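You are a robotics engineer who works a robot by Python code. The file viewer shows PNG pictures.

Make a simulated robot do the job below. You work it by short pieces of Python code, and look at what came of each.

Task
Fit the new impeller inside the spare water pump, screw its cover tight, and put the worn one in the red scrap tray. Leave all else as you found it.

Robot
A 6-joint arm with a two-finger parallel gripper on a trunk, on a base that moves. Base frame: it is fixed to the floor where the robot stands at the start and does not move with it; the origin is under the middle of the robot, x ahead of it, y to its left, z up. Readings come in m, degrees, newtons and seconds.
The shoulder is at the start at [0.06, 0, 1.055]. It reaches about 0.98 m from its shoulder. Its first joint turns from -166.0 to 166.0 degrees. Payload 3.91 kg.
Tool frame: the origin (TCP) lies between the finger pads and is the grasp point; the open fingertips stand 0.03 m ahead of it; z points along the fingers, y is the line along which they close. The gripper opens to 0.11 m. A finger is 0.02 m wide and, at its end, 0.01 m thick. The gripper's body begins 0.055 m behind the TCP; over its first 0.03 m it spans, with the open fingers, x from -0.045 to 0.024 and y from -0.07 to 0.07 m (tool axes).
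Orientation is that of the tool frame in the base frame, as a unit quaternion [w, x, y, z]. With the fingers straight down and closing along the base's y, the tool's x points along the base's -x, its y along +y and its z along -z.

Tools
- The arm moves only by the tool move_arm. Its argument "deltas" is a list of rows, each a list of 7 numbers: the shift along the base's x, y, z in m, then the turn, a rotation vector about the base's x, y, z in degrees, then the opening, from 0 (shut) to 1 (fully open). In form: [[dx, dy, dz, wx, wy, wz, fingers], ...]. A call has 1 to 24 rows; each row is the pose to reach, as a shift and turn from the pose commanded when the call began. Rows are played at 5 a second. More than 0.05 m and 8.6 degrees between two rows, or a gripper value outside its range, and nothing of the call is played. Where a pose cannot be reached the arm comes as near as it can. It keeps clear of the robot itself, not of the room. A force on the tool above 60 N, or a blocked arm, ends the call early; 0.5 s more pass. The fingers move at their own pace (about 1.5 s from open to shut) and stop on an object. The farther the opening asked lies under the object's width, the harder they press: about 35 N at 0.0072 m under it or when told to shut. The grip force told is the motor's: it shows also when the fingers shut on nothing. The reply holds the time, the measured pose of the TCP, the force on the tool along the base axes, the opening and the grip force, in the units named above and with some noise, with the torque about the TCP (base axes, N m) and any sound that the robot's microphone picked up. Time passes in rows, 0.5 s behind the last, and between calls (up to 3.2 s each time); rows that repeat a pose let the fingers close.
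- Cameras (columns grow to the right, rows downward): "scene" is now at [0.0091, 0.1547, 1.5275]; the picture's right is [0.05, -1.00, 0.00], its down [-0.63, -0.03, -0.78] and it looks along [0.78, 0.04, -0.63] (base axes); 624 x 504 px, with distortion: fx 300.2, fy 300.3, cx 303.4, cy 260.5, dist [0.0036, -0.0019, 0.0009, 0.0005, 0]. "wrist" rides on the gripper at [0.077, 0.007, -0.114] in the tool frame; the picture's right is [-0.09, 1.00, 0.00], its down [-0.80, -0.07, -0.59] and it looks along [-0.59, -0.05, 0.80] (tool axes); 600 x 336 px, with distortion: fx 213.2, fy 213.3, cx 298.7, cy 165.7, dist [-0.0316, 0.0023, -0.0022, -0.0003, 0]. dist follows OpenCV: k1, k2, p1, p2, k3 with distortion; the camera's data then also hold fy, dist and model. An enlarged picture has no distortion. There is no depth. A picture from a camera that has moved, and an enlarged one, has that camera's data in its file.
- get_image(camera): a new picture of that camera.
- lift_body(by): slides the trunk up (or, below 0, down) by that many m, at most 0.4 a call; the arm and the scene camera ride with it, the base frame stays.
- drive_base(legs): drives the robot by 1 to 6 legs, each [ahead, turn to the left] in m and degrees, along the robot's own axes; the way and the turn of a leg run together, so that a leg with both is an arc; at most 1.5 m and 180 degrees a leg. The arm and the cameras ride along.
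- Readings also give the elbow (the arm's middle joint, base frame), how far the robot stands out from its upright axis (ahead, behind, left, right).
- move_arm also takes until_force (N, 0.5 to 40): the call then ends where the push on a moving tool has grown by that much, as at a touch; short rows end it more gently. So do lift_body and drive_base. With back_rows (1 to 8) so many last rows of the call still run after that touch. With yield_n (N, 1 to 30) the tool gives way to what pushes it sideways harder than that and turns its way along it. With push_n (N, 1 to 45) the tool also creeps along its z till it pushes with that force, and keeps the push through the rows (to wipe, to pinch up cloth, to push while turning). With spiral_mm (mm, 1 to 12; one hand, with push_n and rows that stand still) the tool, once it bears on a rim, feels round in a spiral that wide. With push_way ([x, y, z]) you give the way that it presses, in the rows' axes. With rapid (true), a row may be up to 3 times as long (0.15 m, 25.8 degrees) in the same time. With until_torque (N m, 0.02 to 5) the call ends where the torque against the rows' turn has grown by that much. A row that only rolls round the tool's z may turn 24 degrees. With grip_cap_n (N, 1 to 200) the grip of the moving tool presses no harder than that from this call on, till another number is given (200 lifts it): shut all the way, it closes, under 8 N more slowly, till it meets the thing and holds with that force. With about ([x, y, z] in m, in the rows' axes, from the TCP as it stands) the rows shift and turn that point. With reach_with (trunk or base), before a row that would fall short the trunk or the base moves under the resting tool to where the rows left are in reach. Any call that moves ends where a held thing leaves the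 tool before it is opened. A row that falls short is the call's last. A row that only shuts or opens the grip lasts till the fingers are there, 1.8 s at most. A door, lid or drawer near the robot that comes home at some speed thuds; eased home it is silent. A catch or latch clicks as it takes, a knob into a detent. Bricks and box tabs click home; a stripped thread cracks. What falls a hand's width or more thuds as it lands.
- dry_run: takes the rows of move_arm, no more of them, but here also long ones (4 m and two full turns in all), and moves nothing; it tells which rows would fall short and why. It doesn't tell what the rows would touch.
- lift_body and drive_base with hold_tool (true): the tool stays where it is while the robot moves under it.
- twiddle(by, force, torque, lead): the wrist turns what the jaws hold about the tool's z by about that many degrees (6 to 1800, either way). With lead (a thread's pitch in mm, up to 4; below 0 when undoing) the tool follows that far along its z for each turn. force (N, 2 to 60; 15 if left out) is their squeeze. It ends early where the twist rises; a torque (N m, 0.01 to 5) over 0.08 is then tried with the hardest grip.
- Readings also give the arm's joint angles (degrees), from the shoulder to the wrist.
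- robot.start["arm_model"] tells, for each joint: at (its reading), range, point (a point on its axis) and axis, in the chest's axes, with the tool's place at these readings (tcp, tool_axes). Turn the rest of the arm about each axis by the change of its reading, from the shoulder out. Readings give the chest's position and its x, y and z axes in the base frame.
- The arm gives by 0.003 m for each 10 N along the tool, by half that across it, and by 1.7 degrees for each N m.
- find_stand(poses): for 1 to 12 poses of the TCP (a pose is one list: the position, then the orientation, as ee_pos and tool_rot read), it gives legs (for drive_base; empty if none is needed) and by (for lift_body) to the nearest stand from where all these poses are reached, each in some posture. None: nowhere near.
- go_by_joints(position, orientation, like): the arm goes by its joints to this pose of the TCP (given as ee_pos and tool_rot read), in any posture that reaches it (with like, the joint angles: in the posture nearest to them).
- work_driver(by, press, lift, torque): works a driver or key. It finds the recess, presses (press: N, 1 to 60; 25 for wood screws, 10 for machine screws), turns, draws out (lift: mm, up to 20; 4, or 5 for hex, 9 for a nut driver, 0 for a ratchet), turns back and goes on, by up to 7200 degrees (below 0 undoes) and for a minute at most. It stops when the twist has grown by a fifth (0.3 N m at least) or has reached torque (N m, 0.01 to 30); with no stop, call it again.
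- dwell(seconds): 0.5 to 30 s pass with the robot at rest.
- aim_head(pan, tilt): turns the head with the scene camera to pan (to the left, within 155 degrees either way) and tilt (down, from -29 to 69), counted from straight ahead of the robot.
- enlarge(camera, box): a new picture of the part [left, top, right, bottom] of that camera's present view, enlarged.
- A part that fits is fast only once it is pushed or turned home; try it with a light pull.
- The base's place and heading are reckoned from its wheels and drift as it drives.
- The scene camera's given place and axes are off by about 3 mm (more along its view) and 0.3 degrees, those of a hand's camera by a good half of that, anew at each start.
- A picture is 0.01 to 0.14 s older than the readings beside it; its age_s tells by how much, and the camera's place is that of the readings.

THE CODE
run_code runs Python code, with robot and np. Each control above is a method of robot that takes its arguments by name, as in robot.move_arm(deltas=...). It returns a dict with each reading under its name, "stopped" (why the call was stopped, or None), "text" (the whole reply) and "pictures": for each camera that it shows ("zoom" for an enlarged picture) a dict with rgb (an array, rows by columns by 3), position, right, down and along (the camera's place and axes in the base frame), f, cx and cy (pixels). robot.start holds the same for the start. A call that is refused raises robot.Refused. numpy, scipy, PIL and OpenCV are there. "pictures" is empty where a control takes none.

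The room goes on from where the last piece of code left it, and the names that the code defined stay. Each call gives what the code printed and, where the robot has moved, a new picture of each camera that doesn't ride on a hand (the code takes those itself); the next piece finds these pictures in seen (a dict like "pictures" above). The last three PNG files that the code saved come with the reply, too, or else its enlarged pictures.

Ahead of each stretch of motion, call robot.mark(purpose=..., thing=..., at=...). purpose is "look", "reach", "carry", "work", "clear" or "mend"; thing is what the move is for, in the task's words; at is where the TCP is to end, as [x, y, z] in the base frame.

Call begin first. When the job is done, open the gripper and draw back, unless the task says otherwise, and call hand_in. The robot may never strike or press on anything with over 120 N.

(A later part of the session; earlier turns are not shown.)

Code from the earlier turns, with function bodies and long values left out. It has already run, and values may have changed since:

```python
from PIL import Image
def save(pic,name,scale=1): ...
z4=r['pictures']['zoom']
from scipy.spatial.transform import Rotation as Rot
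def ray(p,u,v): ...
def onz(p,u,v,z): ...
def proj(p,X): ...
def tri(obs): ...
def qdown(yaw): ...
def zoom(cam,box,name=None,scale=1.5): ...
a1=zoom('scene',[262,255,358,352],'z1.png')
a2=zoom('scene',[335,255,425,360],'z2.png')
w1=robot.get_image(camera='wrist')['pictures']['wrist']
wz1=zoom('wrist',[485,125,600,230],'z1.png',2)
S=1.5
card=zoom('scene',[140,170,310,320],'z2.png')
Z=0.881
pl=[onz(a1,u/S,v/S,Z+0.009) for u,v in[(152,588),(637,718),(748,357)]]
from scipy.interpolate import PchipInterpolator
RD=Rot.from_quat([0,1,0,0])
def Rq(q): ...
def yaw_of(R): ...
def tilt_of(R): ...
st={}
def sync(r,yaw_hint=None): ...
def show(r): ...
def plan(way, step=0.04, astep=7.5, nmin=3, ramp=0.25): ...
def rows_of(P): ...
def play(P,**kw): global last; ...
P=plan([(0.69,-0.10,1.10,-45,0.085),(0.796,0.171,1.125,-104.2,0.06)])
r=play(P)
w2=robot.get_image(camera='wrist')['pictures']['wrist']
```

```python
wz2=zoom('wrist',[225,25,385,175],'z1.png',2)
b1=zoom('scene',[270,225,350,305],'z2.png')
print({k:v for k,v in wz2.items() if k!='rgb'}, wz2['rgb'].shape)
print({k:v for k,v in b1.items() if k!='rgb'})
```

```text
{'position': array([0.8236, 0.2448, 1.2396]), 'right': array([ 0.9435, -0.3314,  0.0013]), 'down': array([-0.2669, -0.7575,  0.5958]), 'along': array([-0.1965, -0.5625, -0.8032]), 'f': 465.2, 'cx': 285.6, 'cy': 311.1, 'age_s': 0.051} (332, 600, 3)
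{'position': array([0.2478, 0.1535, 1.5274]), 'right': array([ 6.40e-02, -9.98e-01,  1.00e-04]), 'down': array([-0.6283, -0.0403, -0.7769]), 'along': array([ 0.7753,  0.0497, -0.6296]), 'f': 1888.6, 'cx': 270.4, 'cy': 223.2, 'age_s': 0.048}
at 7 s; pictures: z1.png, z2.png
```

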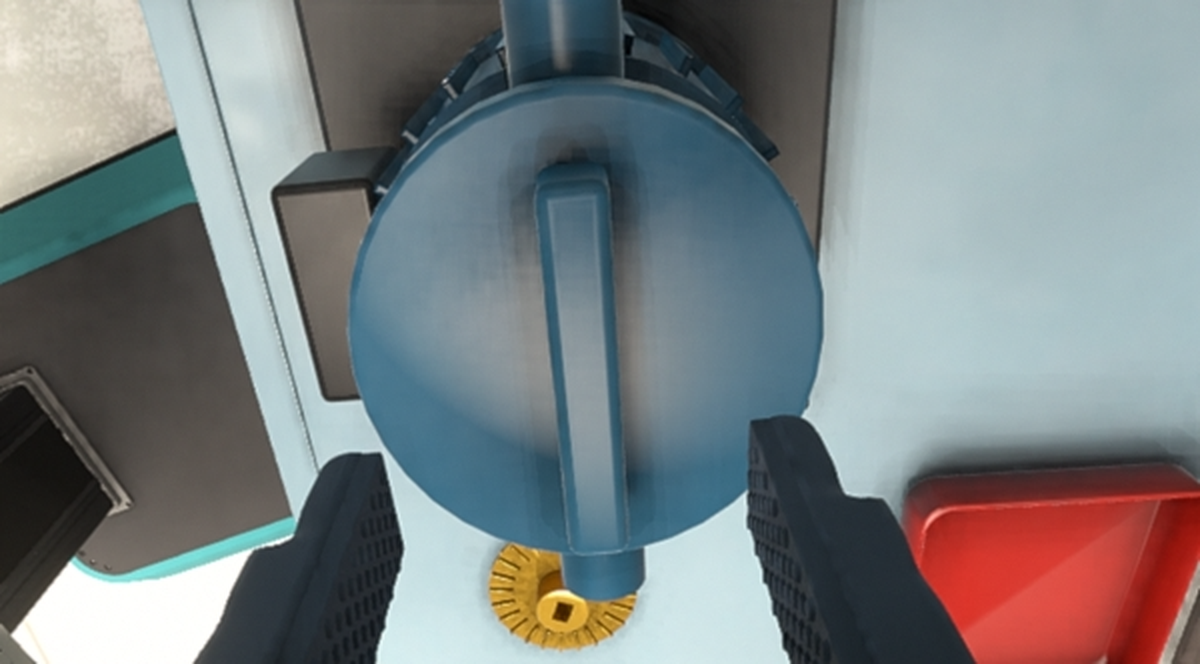

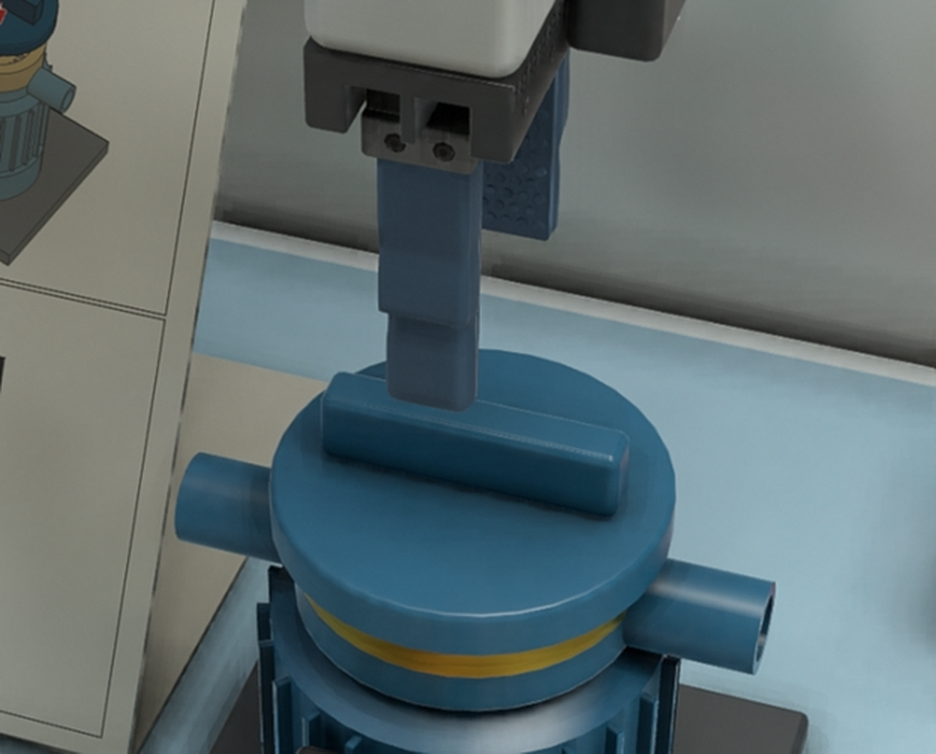

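```python
from scipy.optimize import least_squares
from PIL import ImageDraw
def circ(c,rad,z,n=90):
    a=np.linspace(0,2*np.pi,n); return np.c_[c[0]+rad*np.cos(a),c[1]+rad*np.sin(a),np.full(n,z)]
def rect(c,L,W,ang,z):
    u=np.array([np.cos(np.radians(ang)),np.sin(np.radians(ang))]);v=np.array([-u[1],u[0]])
    return np.array([[*(np.array(c[:2])+a*L/2*u+b*W/2*v),z] for a,b in[(1,1),(1,-1),(-1,-1),(-1,1),(1,1)]])
def overlay(p,curves,name,scale=2):
    im=Image.fromarray(p['rgb'].astype(np.uint8)); im=im.resize((int(im.width*scale),int(im.height*scale)),Image.LANCZOS); d=ImageDraw.Draw(im)
    cols=['red','lime','yellow','magenta','cyan','white']
    for i,C in enumerate(curves):
        uv=(proj(p,C)+0.5)*scale-0.5
        d.line([tuple(x) for x in uv],fill=cols[i%6],width=1)
    im.save(name)
def U(pts,s): return (np.array(pts,float)+0.5)/s-0.5
def fitc(p,pts,z):
    X=np.array([onz(p,u,v,z)[:2] for u,v in pts])
    f=least_squares(lambda q:np.linalg.norm(X-q[:2],axis=1)-q[2],[*X.mean(0),0.03]); return f.x.round(4),np.abs(f.fun).max().round(4)
wp=U([(350,320),(358,375),(384,440),(440,503),(500,538),(660,541),(720,508),(812,385),(823,300),(803,215)],2)
sp=U([(271,480),(290,425),(360,368),(480,349),(570,365),(640,410),(675,480)],1.5)
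for z in (1.030,1.033,1.036,1.039): print(z,fitc(wz2,wp,z),fitc(b1,sp,z))
for z in (1.05,1.053,1.056):
    Q=np.array([onz(wz2,u,v,z) for u,v in U([(538,186),(607,182),(628,550),(569,553)],2)])
    e=(Q[0]+Q[1]-Q[2]-Q[3])/2
    print(z,Q.mean(0).round(4),np.linalg.norm(e),np.degrees(np.arctan2(e[1],e[0])),np.linalg.norm(Q[0]-Q[1]))
```

```text
1.03 (array([0.8013, 0.17  , 0.0541]), np.float64(0.0005)) (array([0.803 , 0.1715, 0.053 ]), np.float64(0.0005))
1.033 (array([0.8016, 0.171 , 0.0533]), np.float64(0.0005)) (array([0.7996, 0.1714, 0.0526]), np.float64(0.0005))
1.036 (array([0.8019, 0.1721, 0.0525]), np.float64(0.0005)) (array([0.7963, 0.1713, 0.0523]), np.float64(0.0005))
1.039 (array([0.8022, 0.1732, 0.0517]), np.float64(0.0005)) (array([0.7929, 0.1712, 0.052 ]), np.float64(0.0005))
1.05 [0.8009 0.1694 1.05  ] 0.0816386821157301 75.05954026068551 0.012988087831209335
1.053 [0.8012 0.1706 1.053 ] 0.08034693081643063 75.05954026068547 0.012782580112361129
1.056 [0.8016 0.1718 1.056 ] 0.07905517951713108 75.0595402606855 0.012577072393512917
at 7 s; pictures: none, as the robot has not moved
```

```python
def toolpts(r,pts):
    return np.array(r['ee_pos'])+Rq(r['tool_rot']).apply(np.array(pts,float))
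rr=last
def fing(sgn,g,w=0.01,z=0.03,t=0.01): return [(w,sgn*g/2,z),(-w,sgn*g/2,z),(-w,sgn*(g/2+t),z),(w,sgn*(g/2+t),z),(w,sgn*g/2,z),(w,sgn*g/2,-0.03)]
cur=[toolpts(rr,fing(1,0.06)),toolpts(rr,fing(-1,0.06)),circ((0.8018,0.1717),0.0527,1.035),rect((0.8013,0.171),0.08,0.013,75.1,1.053)]
overlay(wz2,cur,'z1.png',2); overlay(b1,cur,'z2.png',2)
```

```text
at 7 s; pictures: z1.png, z2.png
```

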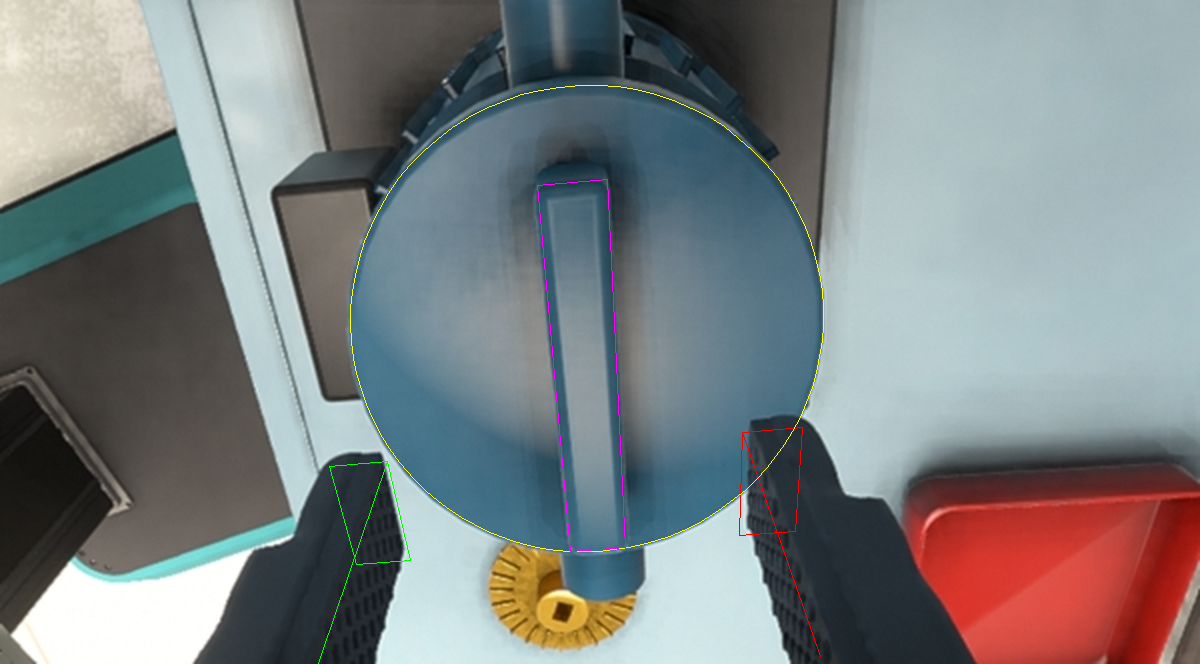

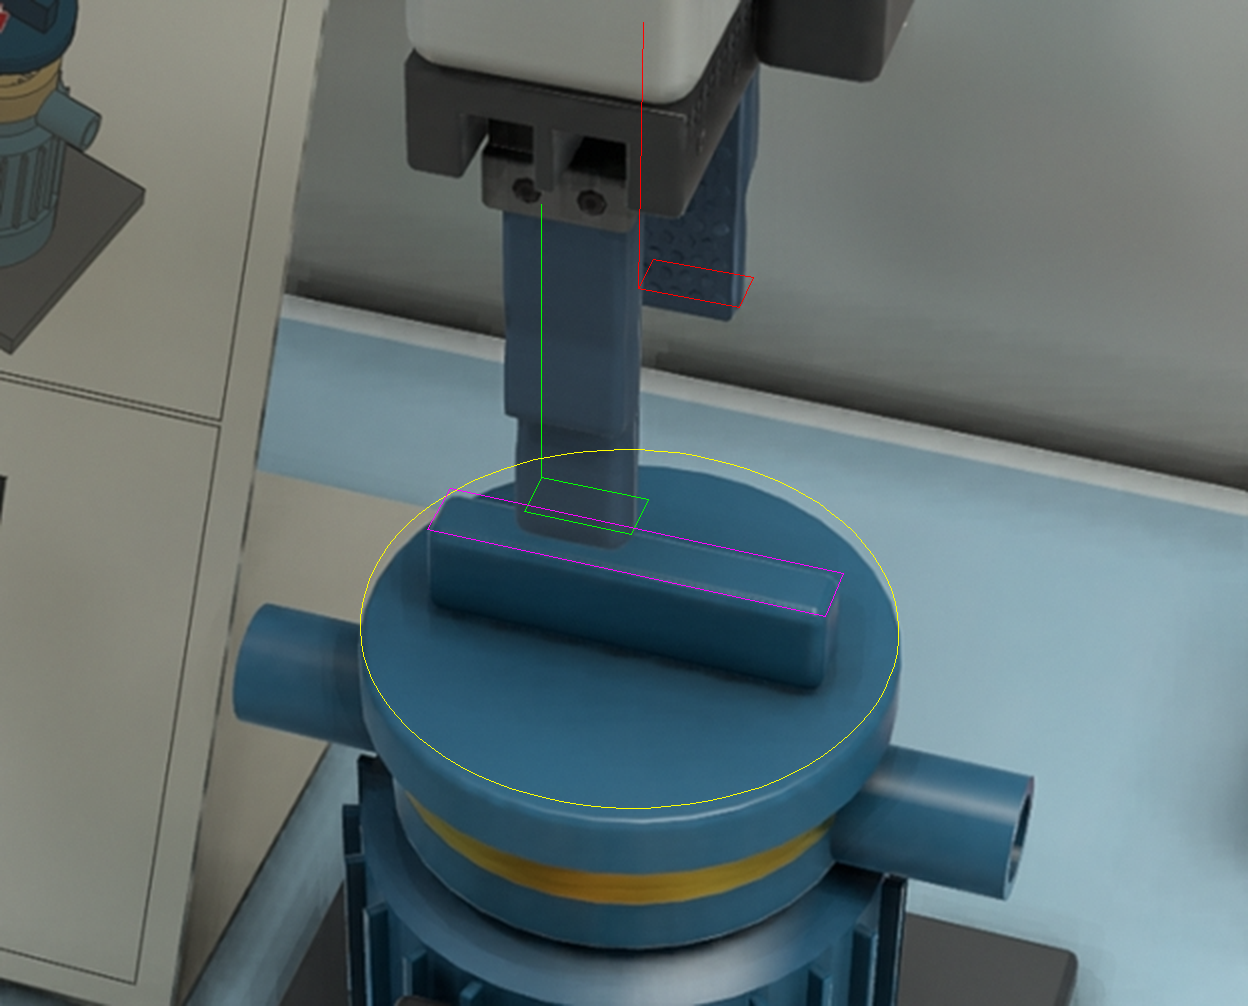

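```python
def avg(n=8):
    rs=[robot.get_image(camera='wrist') for _ in range(n)]
    return rs
rs=avg(6)
print(rs[0].keys()); print(rs[0]['text'])
print([ (x.get('ee_pos'),x['pictures']['wrist']['position']) for x in rs])
```

```text
dict_keys(['stopped', 'text', 'taken', 'pictures'])
taken
[(None, array([0.8236, 0.2448, 1.2396])), (None, array([0.8236, 0.2448, 1.2396])), (None, array([0.8236, 0.2448, 1.2396])), (None, array([0.8236, 0.2448, 1.2396])), (None, array([0.8236, 0.2448, 1.2396])), (None, array([0.8236, 0.2448, 1.2396]))]
at 7 s; pictures: none, as the robot has not moved
```

```python
st['p']=st['p']+np.array([0.0006,-0.0008,0.0007])   # bring my record of the commanded pose nearer to the readings
C=np.array([0.8012,0.1704])
P=plan([(C[0],C[1],1.095,-104.6,0.045),(C[0],C[1],1.068,-104.6,0.032)],step=0.015)
P=np.vstack([P,[C[0],C[1],1.068,-104.6,0.0],[C[0],C[1],1.068,-104.6,0.0]])
r=play(P)
w3=robot.get_image(camera='wrist')['pictures']['wrist']; save(w3,'z1.png',2)
b2=zoom('scene',[262,245,358,352],'z2.png')
```

```text
t 9.0 pos [0.8012, 0.1697, 1.0683] yaw -104.54 tilt [-0.09 -0.07] F [1.0, -0.7, 0.4] T [0.01, 0.04, -0.13] open 0.0136 grip 34.5 j [-18.3, 21.9, 0.0, 95.8, -0.1, 62.4, 123.5] stopped None
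   > mean force: [0.11, -0.18, 0.37]
   > joints allow a turn about the tool's z of: [50.0, -290.0]
at 9 s; pictures: scene, z1.png, z2.png
```

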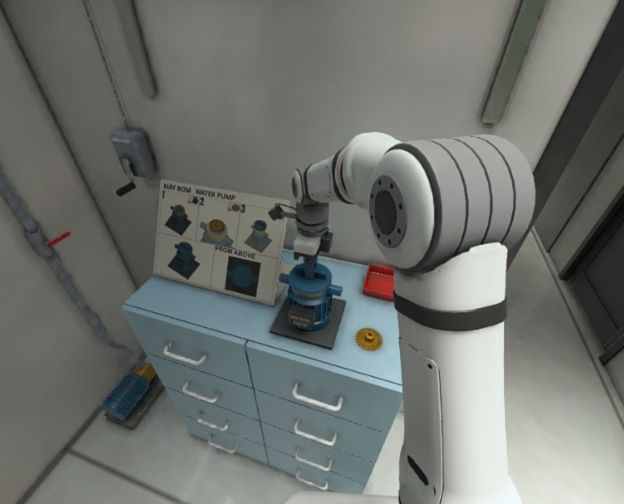

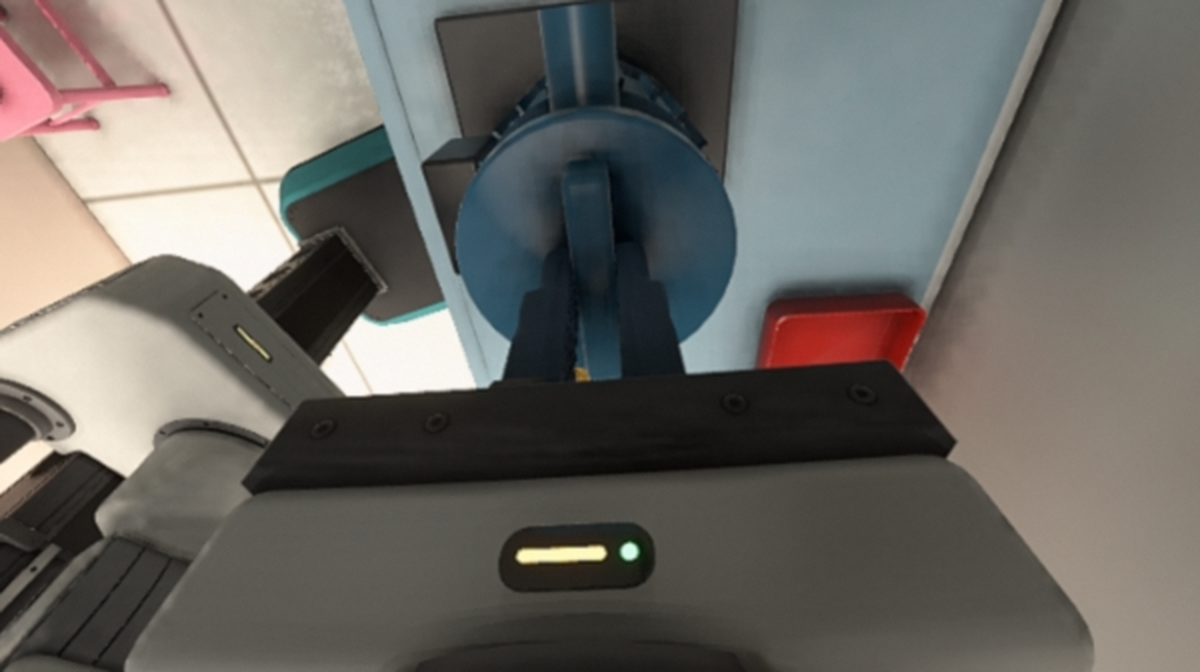

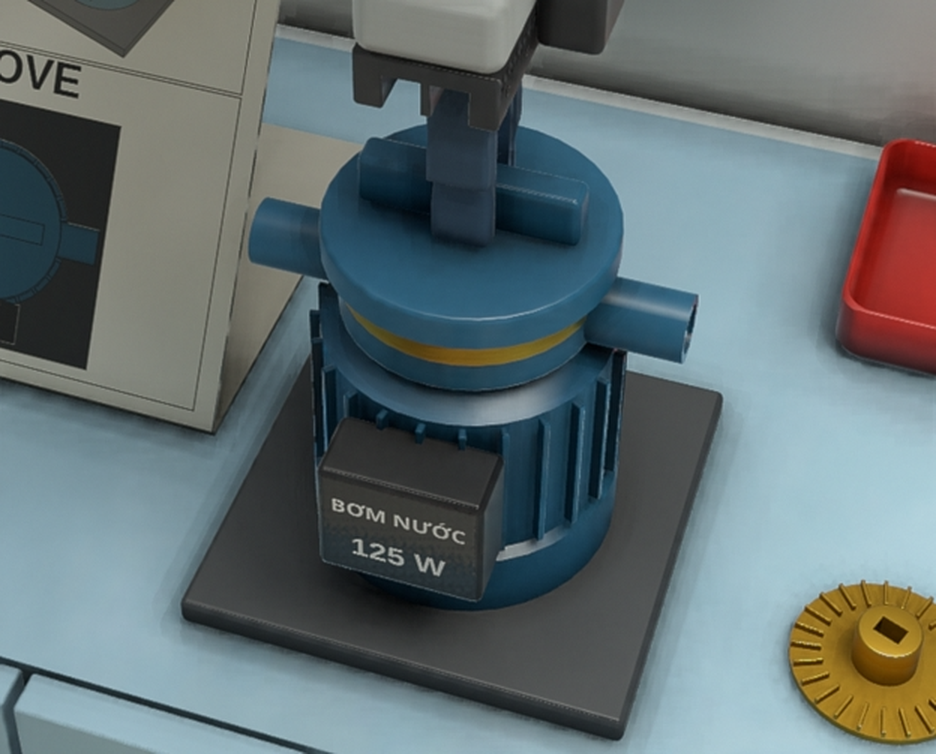

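```python
robot.mark(purpose='work',thing='pump cover',at=[C[0],C[1],1.071])
ang=[3,7,12,18,25,33,41,49,57,65,73,81,88]
P=np.array([[C[0],C[1],1.068+0.003*a/360,-104.6+a,0] for a in ang])
r=play(P,until_torque=2.0)
b3=zoom('scene',[262,245,358,352],'z2.png')
```

```text
t 12.0 pos [0.8017, 0.1703, 1.068] yaw -16.44 tilt [ 0.23 -0.03] F [1.8, 2.4, 0.7] T [0.09, 0.1, -0.08] open 0.0136 grip 34.7 j [-18.3, 21.8, 0.0, 95.9, -0.1, 62.1, 35.3] stopped None
   > joints allow a turn about the tool's z of: [130.0, -200.0]
at 12 s; pictures: scene, z2.png
```

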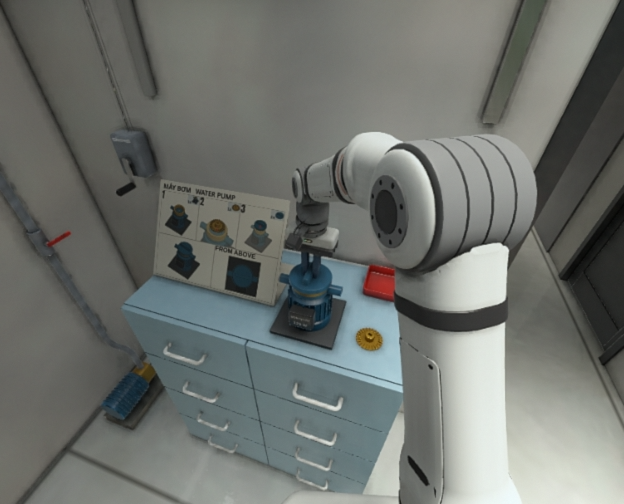

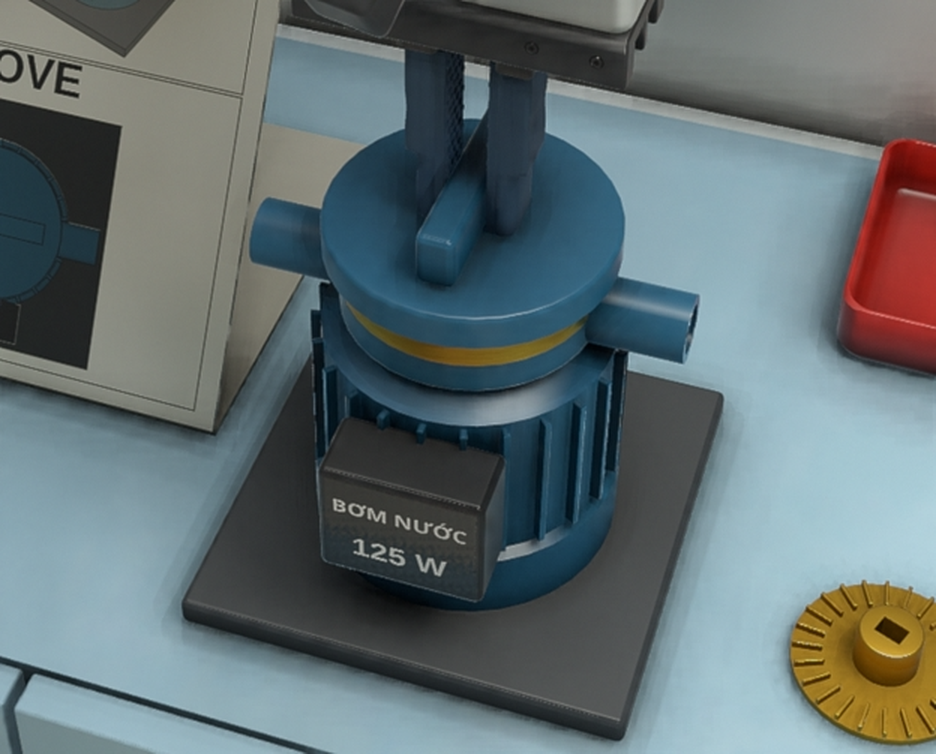

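```python
def xt(y): return -np.array([np.cos(np.radians(y)),np.sin(np.radians(y))])
e=0.0003; Cc=C+e*xt(-104.6)
ang=88+np.cumsum([8.1]*24)
P=np.array([[*(Cc-e*xt(-104.6+a)),1.068+0.0035*a/360,-104.6+a,0] for a in ang])
r=play(P,until_torque=1.0)
b4=zoom('scene',[262,245,358,352],'z2.png')
```

```text
t 17.1 pos [0.8002, 0.17, 1.0687] yaw 177.82 tilt [-0.23  0.12] F [-1.4, 2.9, -4.9] T [0.13, -0.12, -0.05] open 0.0136 grip 34.9 j [-18.3, 21.8, 0.0, 95.8, 0.1, 62.6, -158.9] stopped None
   > joints allow a turn about the tool's z of: [330.0, -10.0]
at 17 s; pictures: scene, z2.png
```

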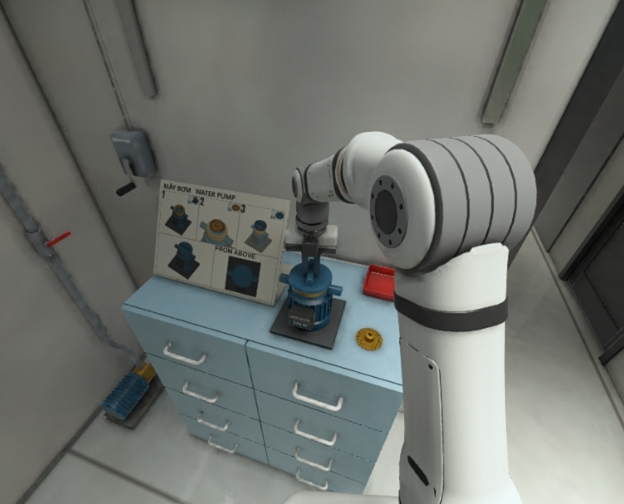

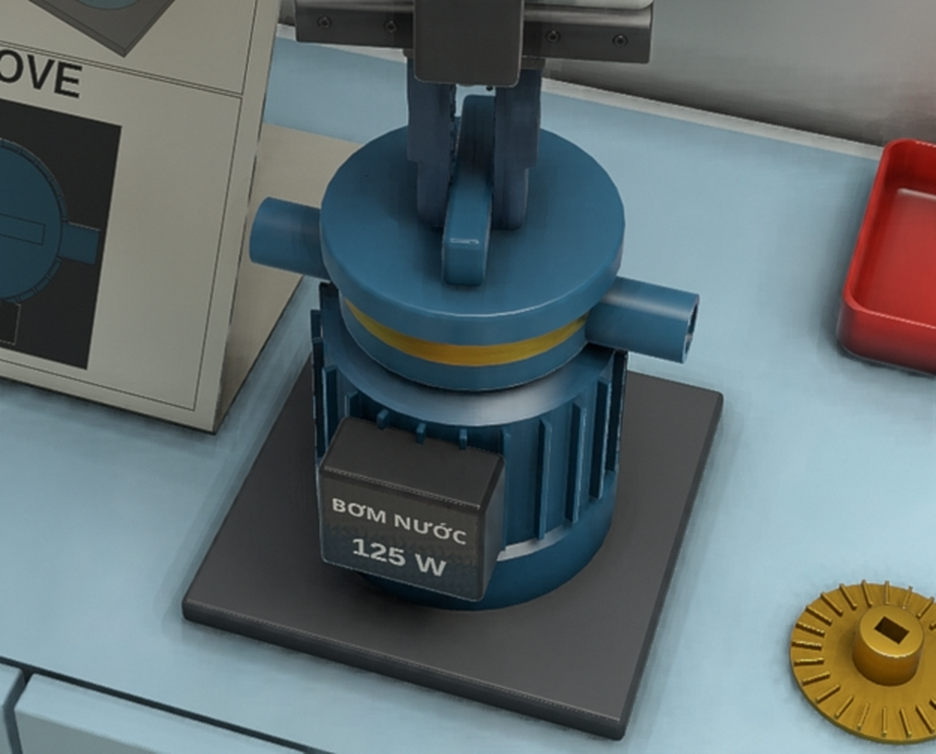

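```python
p=st['p'].copy(); y=st['yaw']
P=np.array([[p[0],p[1],p[2]+d,y,0] for d in (0.001,0.002,0.0035,0.005,0.007,0.009)])
r=play(P,until_force=5)
b5=zoom('scene',[262,245,358,352],'z2.png')
```

```text
t 18.3 pos [0.8002, 0.17, 1.0687] yaw 177.71 tilt [-0.23  0.12] F [-1.2, -0.2, 2.0] T [-0.01, 0.15, 0.07] open 0.0136 grip 34.6 j [-18.4, 21.9, 0.0, 95.7, 0.1, 62.6, -158.7] stopped stopped in row 4: the force on the tool changed by as much as was asked; the commanded pose now lies on the row's line, as far along as the tool got
   > joints allow a turn about the tool's z of: [330.0, -10.0]
   > stopped in row 4: the force on the tool changed by as much as was asked; the commanded pose now lies on the row's line, as far along as the tool got
at 18 s; pictures: scene, z2.png
```

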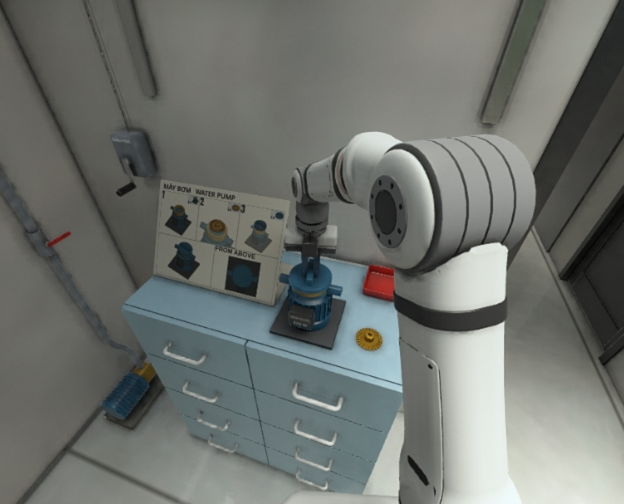

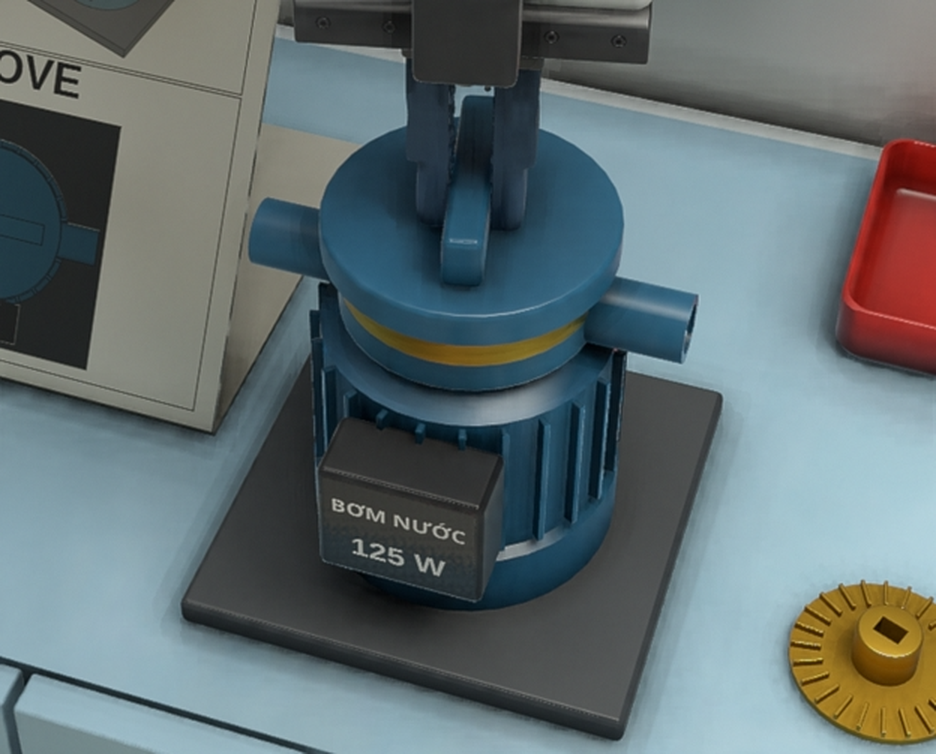

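```python
def prof(p,x0,x1,y0,y1): return p['rgb'][y0:y1,x0:x1].astype(float).mean(1)
for nm,p in (('b2',b2),('b3',b3),('b4',b4),('b5',b5)):
    pr=prof(p,305,321,200,270); yel=pr[:,0]-pr[:,2]
    g=np.gradient(yel); i=np.argmax(g); j=np.argmin(g)
    def sub(g,i): return i+0.5*(g[i-1]-g[i+1])/(g[i-1]-2*g[i]+g[i+1])
    lum=pr.sum(1)[:25]; k=np.argmax(lum[2:-2])+2
    print(nm,200+sub(g,i),200+sub(g,j),200+sub(lum,k),p['f'],p['position'],p['along'])
print((proj(b2,[0.749,0.17,1.03])-proj(b2,[0.749,0.17,1.031])))
```

```text
b2 232.54145077720207 243.52277432712214 212.20260663507108 1413.5 [0.2479 0.1534 1.5274] [ 0.7753  0.0497 -0.6297]
b3 231.92342342342343 243.6030534351145 211.84226884226885 1413.5 [0.2484 0.154  1.5274] [ 0.7751  0.0494 -0.63  ]
b4 230.1619937694704 243.35688073394496 209.92068609749808 1413.5 [0.248  0.1539 1.5273] [ 0.7752  0.0494 -0.6298]
b5 230.2511177347243 243.52107279693487 210.02804417320547 1413.5 [0.2477 0.1534 1.5276] [ 0.7754  0.0497 -0.6296]
[[-0.02798392  1.43659239]]
at 18 s; pictures: none, as the robot has not moved
```

```python
st['p']=np.array([0.80098,0.1707,1.0687]); st['yaw']=177.8
def regrip(dy):
    # open wide enough to clear the bar, roll by dy, shut again
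    n=8; rows=[[0,0,0,0,0,0,0.92]]
    for i in range(1,n+1): rows.append([0,0,0,0,0,dy*i/n,0.92 if i<n-1 else 0.45])
    rows+= [[0,0,0,0,0,dy,0.3],[0,0,0,0,0,dy,0.0]]
    r=robot.move_arm(deltas=rows); show(r)
    assert r['stopped'] is None
    st['yaw']+=dy; st['g']=0.0; return r
r=regrip(-180)
b6=zoom('scene',[262,245,358,352],'z2.png')
```

```text
t 22.9 pos [0.8005, 0.17, 1.0689] yaw -1.95 tilt [-0.   -0.11] F [-0.6, -1.4, 0.1] T [-0.02, -0.02, 0.0] open 0.0136 grip 34.7 j [-18.5, 21.8, 0.0, 95.8, -0.2, 62.4, 21.2] stopped None
   > mean force: [-0.24, -0.88, 0.48]
   > joints allow a turn about the tool's z of: [150.0, -190.0]
at 23 s; pictures: scene, z2.png
```

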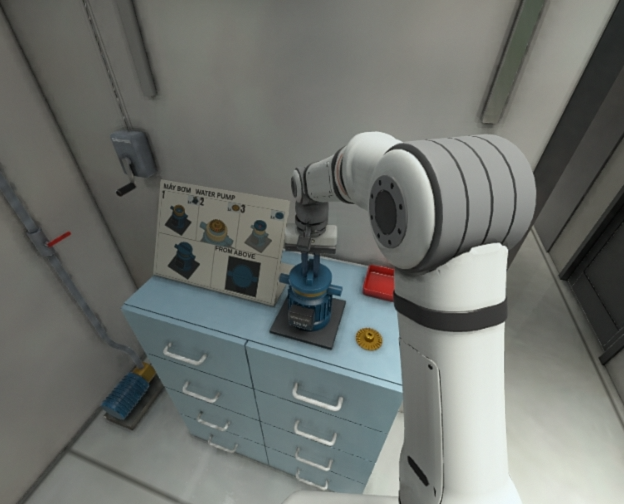

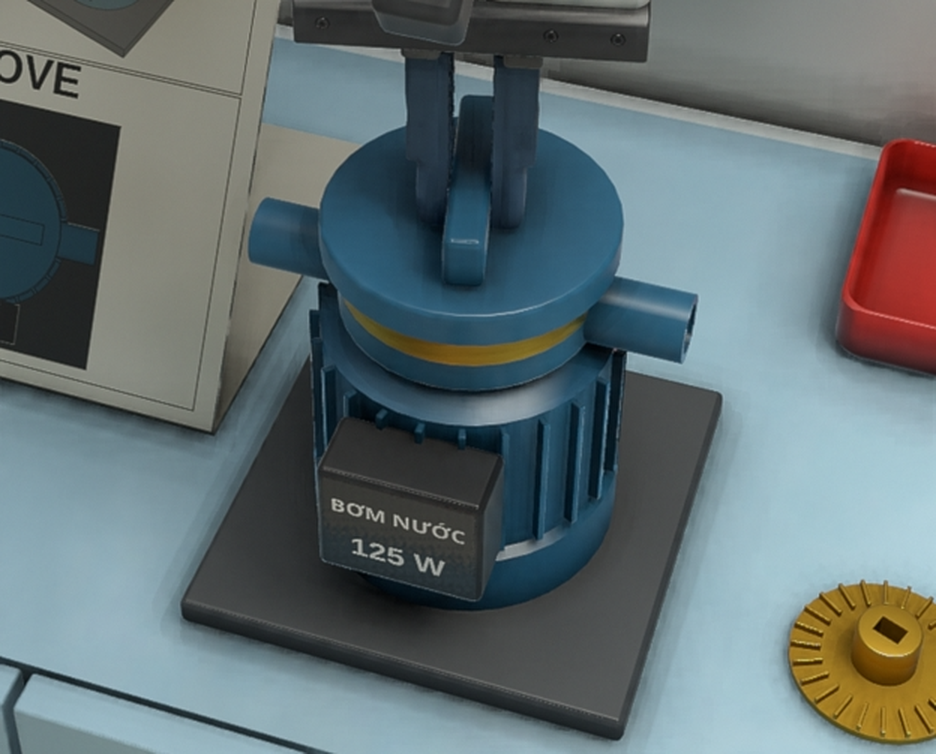

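```python
p=st['p'].copy(); y0=st['yaw']
ang=np.cumsum([5]+[8.3]*11)
P=np.array([[p[0],p[1],p[2]+min(1,a/25)*0.0022+0.002*a/360,y0+a,0] for a in ang]); P=np.vstack([P,P[-1]])
r=play(P)
b7=zoom('scene',[262,245,358,352],'z2.png')
def band(p):
    pr=prof(p,305,321,195,270); yel=pr[:,0]-pr[:,2]; g=np.gradient(yel); i=np.argmax(g); j=np.argmin(g)
    return round(195+sub(g,i),2),round(195+sub(g,j),2)
print(band(b6),band(b7))
```

```text
t 25.7 pos [0.8017, 0.1699, 1.0708] yaw 94.30 tilt [-0.25  0.07] F [-2.2, 0.2, -5.4] T [-0.06, 0.12, -0.08] open 0.0136 grip 35.5 j [-18.3, 21.8, 0.0, 95.7, 0.0, 62.6, -75.4] stopped None
   > joints allow a turn about the tool's z of: [240.0, -90.0]
(np.float64(230.15), np.float64(243.39)) (np.float64(229.53), np.float64(243.55))
at 26 s; pictures: scene, z2.png
```

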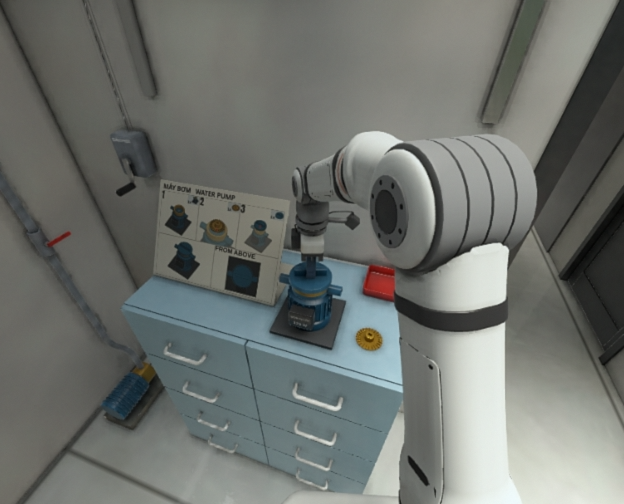

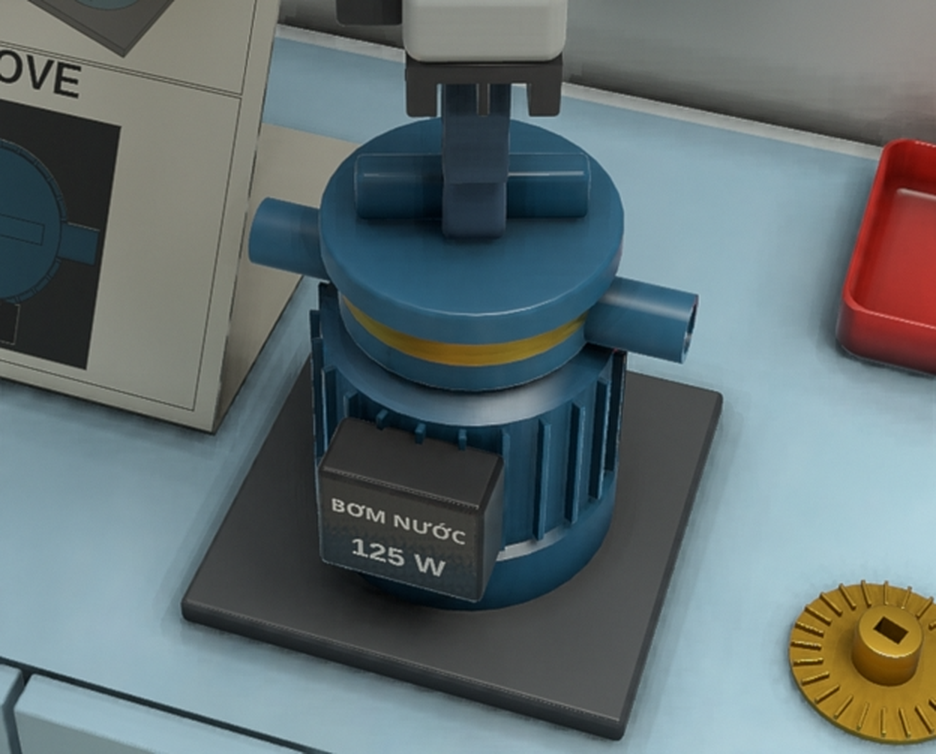

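```python
p=st['p'].copy(); y0=st['yaw']
ang=np.linspace(0,177.8-y0,11)[1:]
P=np.array([[p[0],p[1],p[2]+0.002*a/360,y0+a,0] for a in ang]); P=np.vstack([P,P[-1]])
r=play(P)
b8=zoom('scene',[262,245,358,352],'z2.png'); print(band(b8))
```

```text
t 28.2 pos [0.802, 0.1701, 1.0712] yaw 177.82 tilt [ 0. -0.] F [2.1, 0.6, -5.9] T [0.02, 0.04, -0.08] open 0.0136 grip 34.7 j [-18.4, 21.7, 0.0, 95.7, 0.0, 62.6, -158.9] stopped None
   > joints allow a turn about the tool's z of: [330.0, -10.0]
(np.float64(229.05), np.float64(243.78))
at 28 s; pictures: scene, z2.png
```

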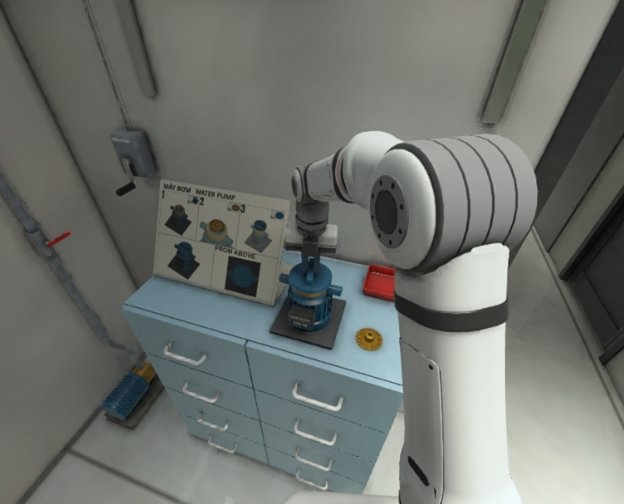

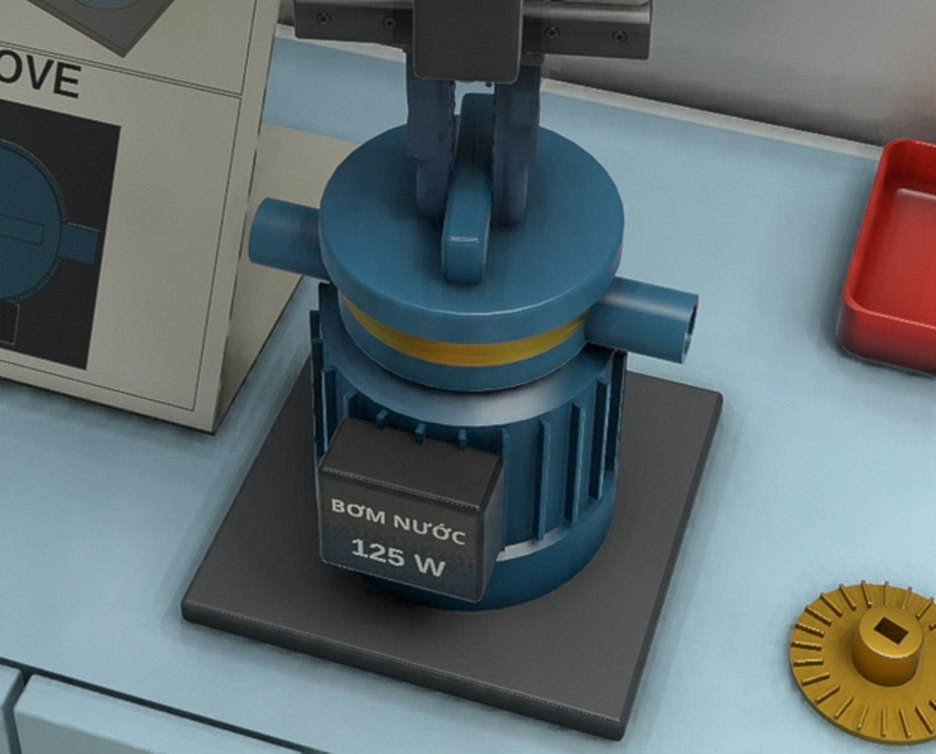

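```python
def regrip(dy,dz=0):
    n=8; rows=[[0,0,0,0,0,0,0.92]]
    for i in range(1,n+1): rows.append([0,0,0,0,0,dy*i/n,0.92 if i<n-1 else 0.45])
    rows+= [[0,0,dz,0,0,dy,0.3],[0,0,dz,0,0,dy,0.0]]
    r=robot.move_arm(deltas=rows); show(r)
    assert r['stopped'] is None
    st['yaw']+=dy; st['g']=0.0; st['p'][2]+=dz; return r
r=regrip(-180,-0.0016)
p=st['p'].copy(); y0=st['yaw']; print(p,y0)
ang=np.cumsum([5]+[8.3]*10)
P=np.array([[p[0],p[1],p[2]+min(1,a/25)*0.0025+0.002*a/360,y0+a,0] for a in ang]); P=np.vstack([P,P[-1]])
r=play(P)
b9=zoom('scene',[262,245,358,352],'z2.png'); print(band(b9))
```

```text
t 33.0 pos [0.8004, 0.1707, 1.0703] yaw -2.41 tilt [0.   0.23] F [-1.3, -1.6, -0.1] T [0.14, 0.04, 0.02] open 0.0137 grip 34.7 j [-18.4, 21.7, 0.0, 95.9, 0.1, 62.4, 21.3] stopped None
   > joints allow a turn about the tool's z of: [150.0, -190.0]
[0.80098 0.1707  1.0703 ] -2.1999999999999886
t 35.5 pos [0.8, 0.1696, 1.0697] yaw 85.79 tilt [-0.17 -0.16] F [-1.8, -3.2, -10.6] T [-0.06, 0.11, -0.1] open 0.0136 grip 35.0 j [-18.3, 21.7, 0.0, 95.7, 0.0, 62.7, -66.9] stopped None
   > joints allow a turn about the tool's z of: [240.0, -100.0]
(np.float64(228.33), np.float64(243.76))
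at 36 s; pictures: scene, z2.png
```

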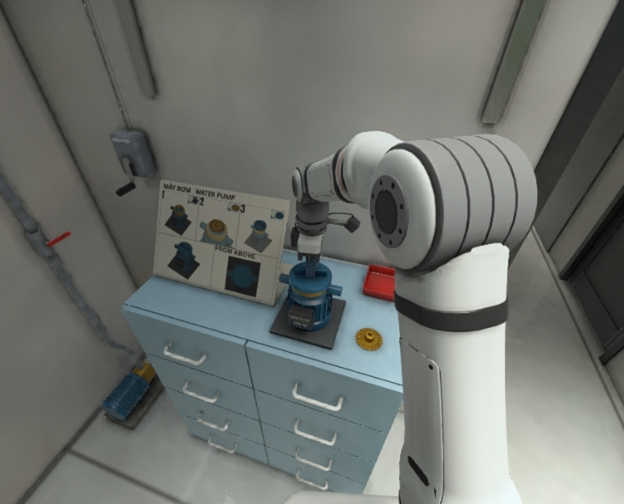

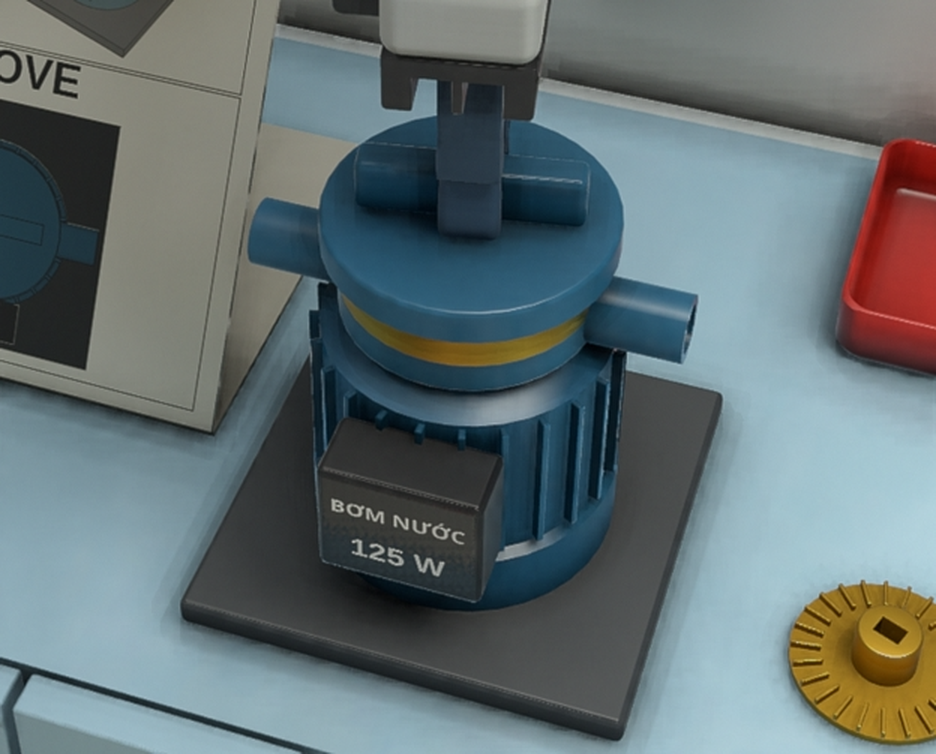

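```python
p=st['p'].copy(); y0=st['yaw']
ang=np.linspace(0,177.8-y0,12)[1:]
P=np.array([[p[0],p[1],p[2]-0.0006*min(1,a/20)+0.002*a/360,y0+a,0] for a in ang]); P=np.vstack([P,P[-1]])
r=play(P)
b10=zoom('scene',[262,245,358,352],'z2.png'); print(band(b10))
```

```text
t 38.1 pos [0.8022, 0.17, 1.071] yaw 177.94 tilt [ 0.11 -0.  ] F [3.2, -0.1, -8.0] T [-0.02, 0.21, -0.07] open 0.0136 grip 34.3 j [-18.4, 21.7, 0.0, 95.6, -0.1, 62.6, -158.9] stopped None
   > joints allow a turn about the tool's z of: [330.0, -10.0]
(np.float64(227.78), np.float64(243.82))
at 38 s; pictures: scene, z2.png
```

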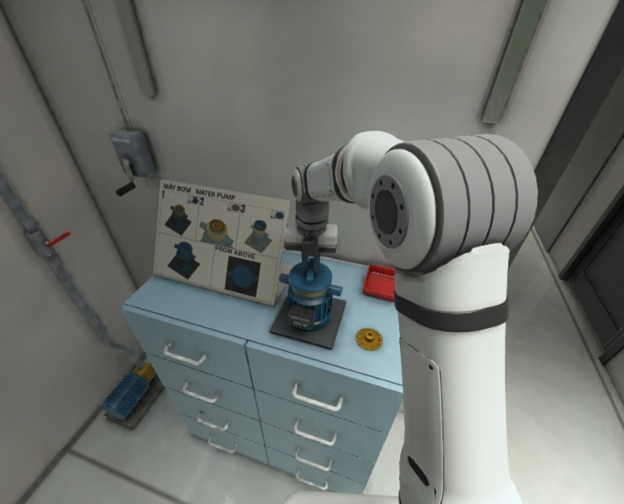

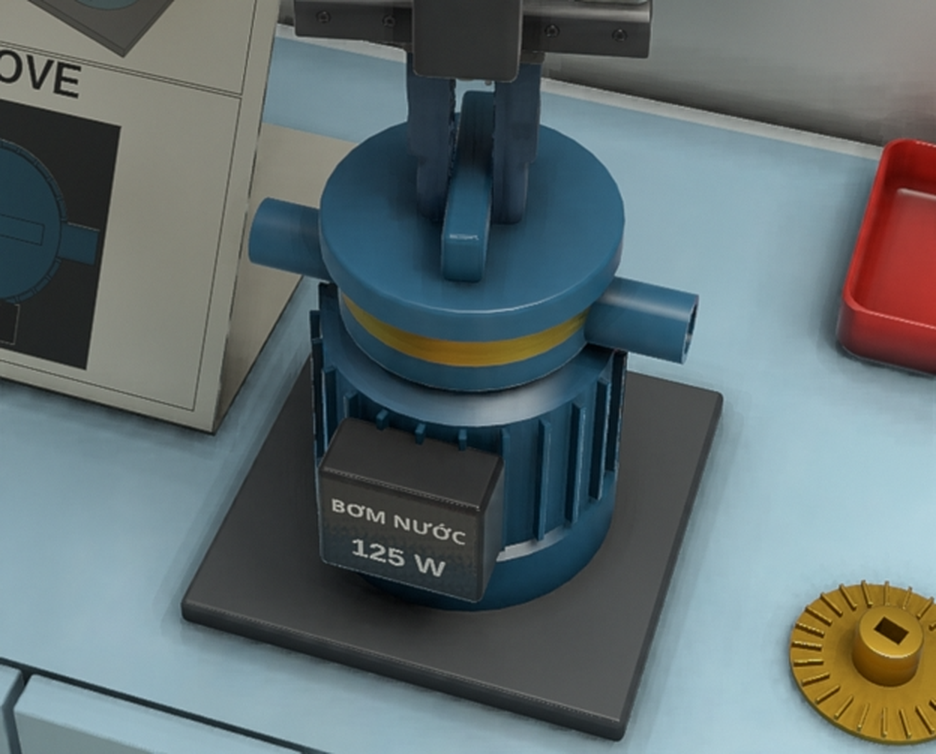

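```python
r=regrip(-180,-0.0019)
p=st['p'].copy(); y0=st['yaw']; print(p,y0)
ang=np.cumsum([5]+[8.3]*12)
P=np.array([[p[0],p[1],p[2]+min(1,a/25)*0.0021+0.002*a/360,y0+a,0] for a in ang]); P=np.vstack([P,P[-1]])
r=play(P)
b11=zoom('scene',[262,245,358,352],'z2.png'); print(band(b11))
```

```text
t 42.4 pos [0.8018, 0.17, 1.0714] yaw -2.52 tilt [-0.11  0.12] F [0.0, -0.1, 1.0] T [-0.02, -0.02, -0.04] open 0.0137 grip 35.2 j [-18.3, 21.8, 0.0, 95.5, 0.1, 62.8, 21.2] stopped None
   > joints allow a turn about the tool's z of: [150.0, -190.0]
[0.80098 0.1707  1.0713 ] -2.1999999999999886
t 45.4 pos [0.8003, 0.1702, 1.0716] yaw 102.50 tilt [-0.07 -0.09] F [-3.1, -1.4, -6.7] T [0.09, -0.2, -0.03] open 0.0136 grip 35.3 j [-18.4, 21.7, 0.0, 95.4, -0.1, 63.0, -83.5] stopped None
   > joints allow a turn about the tool's z of: [250.0, -90.0]
(np.float64(226.64), np.float64(243.53))
at 45 s; pictures: scene, z2.png
```

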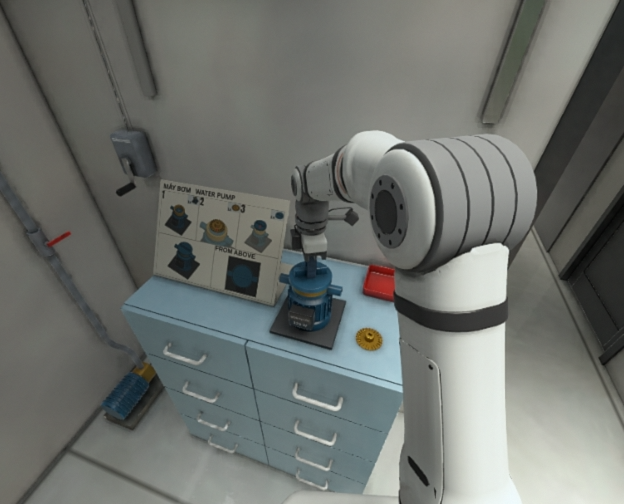

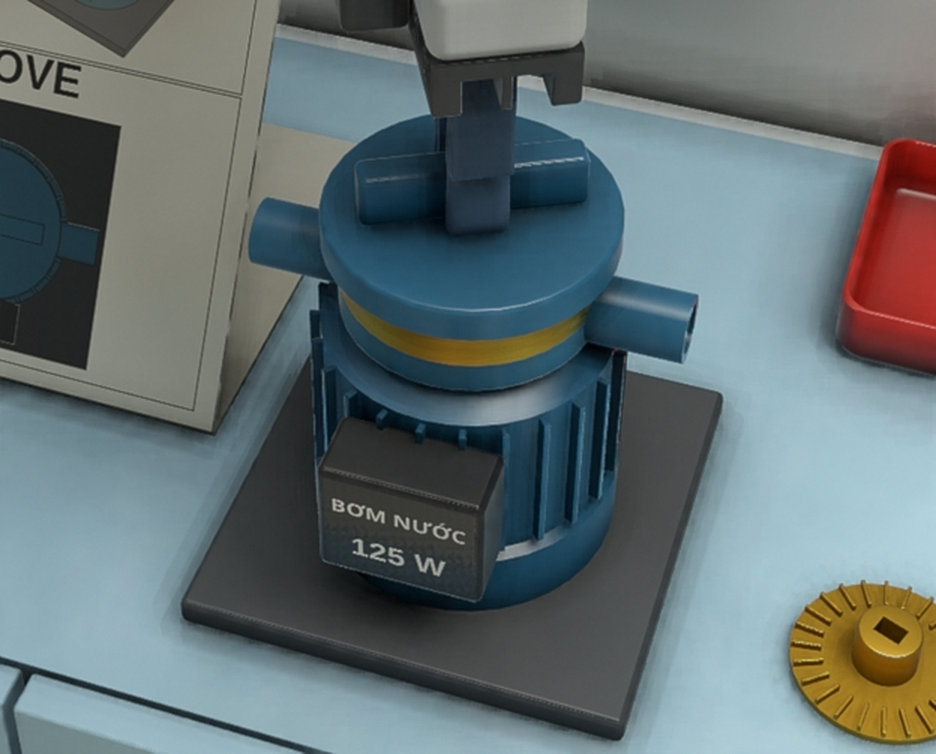

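```python
p=st['p'].copy(); y0=st['yaw']
ang=np.linspace(0,177.8-y0,10)[1:]
P=np.array([[p[0],p[1],p[2]+0.002*a/360,y0+a,0] for a in ang]); P=np.vstack([P,P[-1]])
r=play(P)
b12=zoom('scene',[262,245,358,352],'z2.png'); print(band(b12))
```

```text
t 47.6 pos [0.7999, 0.1698, 1.0721] yaw 177.71 tilt [ 0.11 -0.12] F [-3.2, 0.1, -6.0] T [-0.1, 0.25, -0.08] open 0.0136 grip 35.1 j [-18.4, 21.6, 0.0, 95.6, -0.2, 62.7, -158.7] stopped None
   > joints allow a turn about the tool's z of: [330.0, -10.0]
(np.float64(225.97), np.float64(243.51))
at 48 s; pictures: scene, z2.png
```

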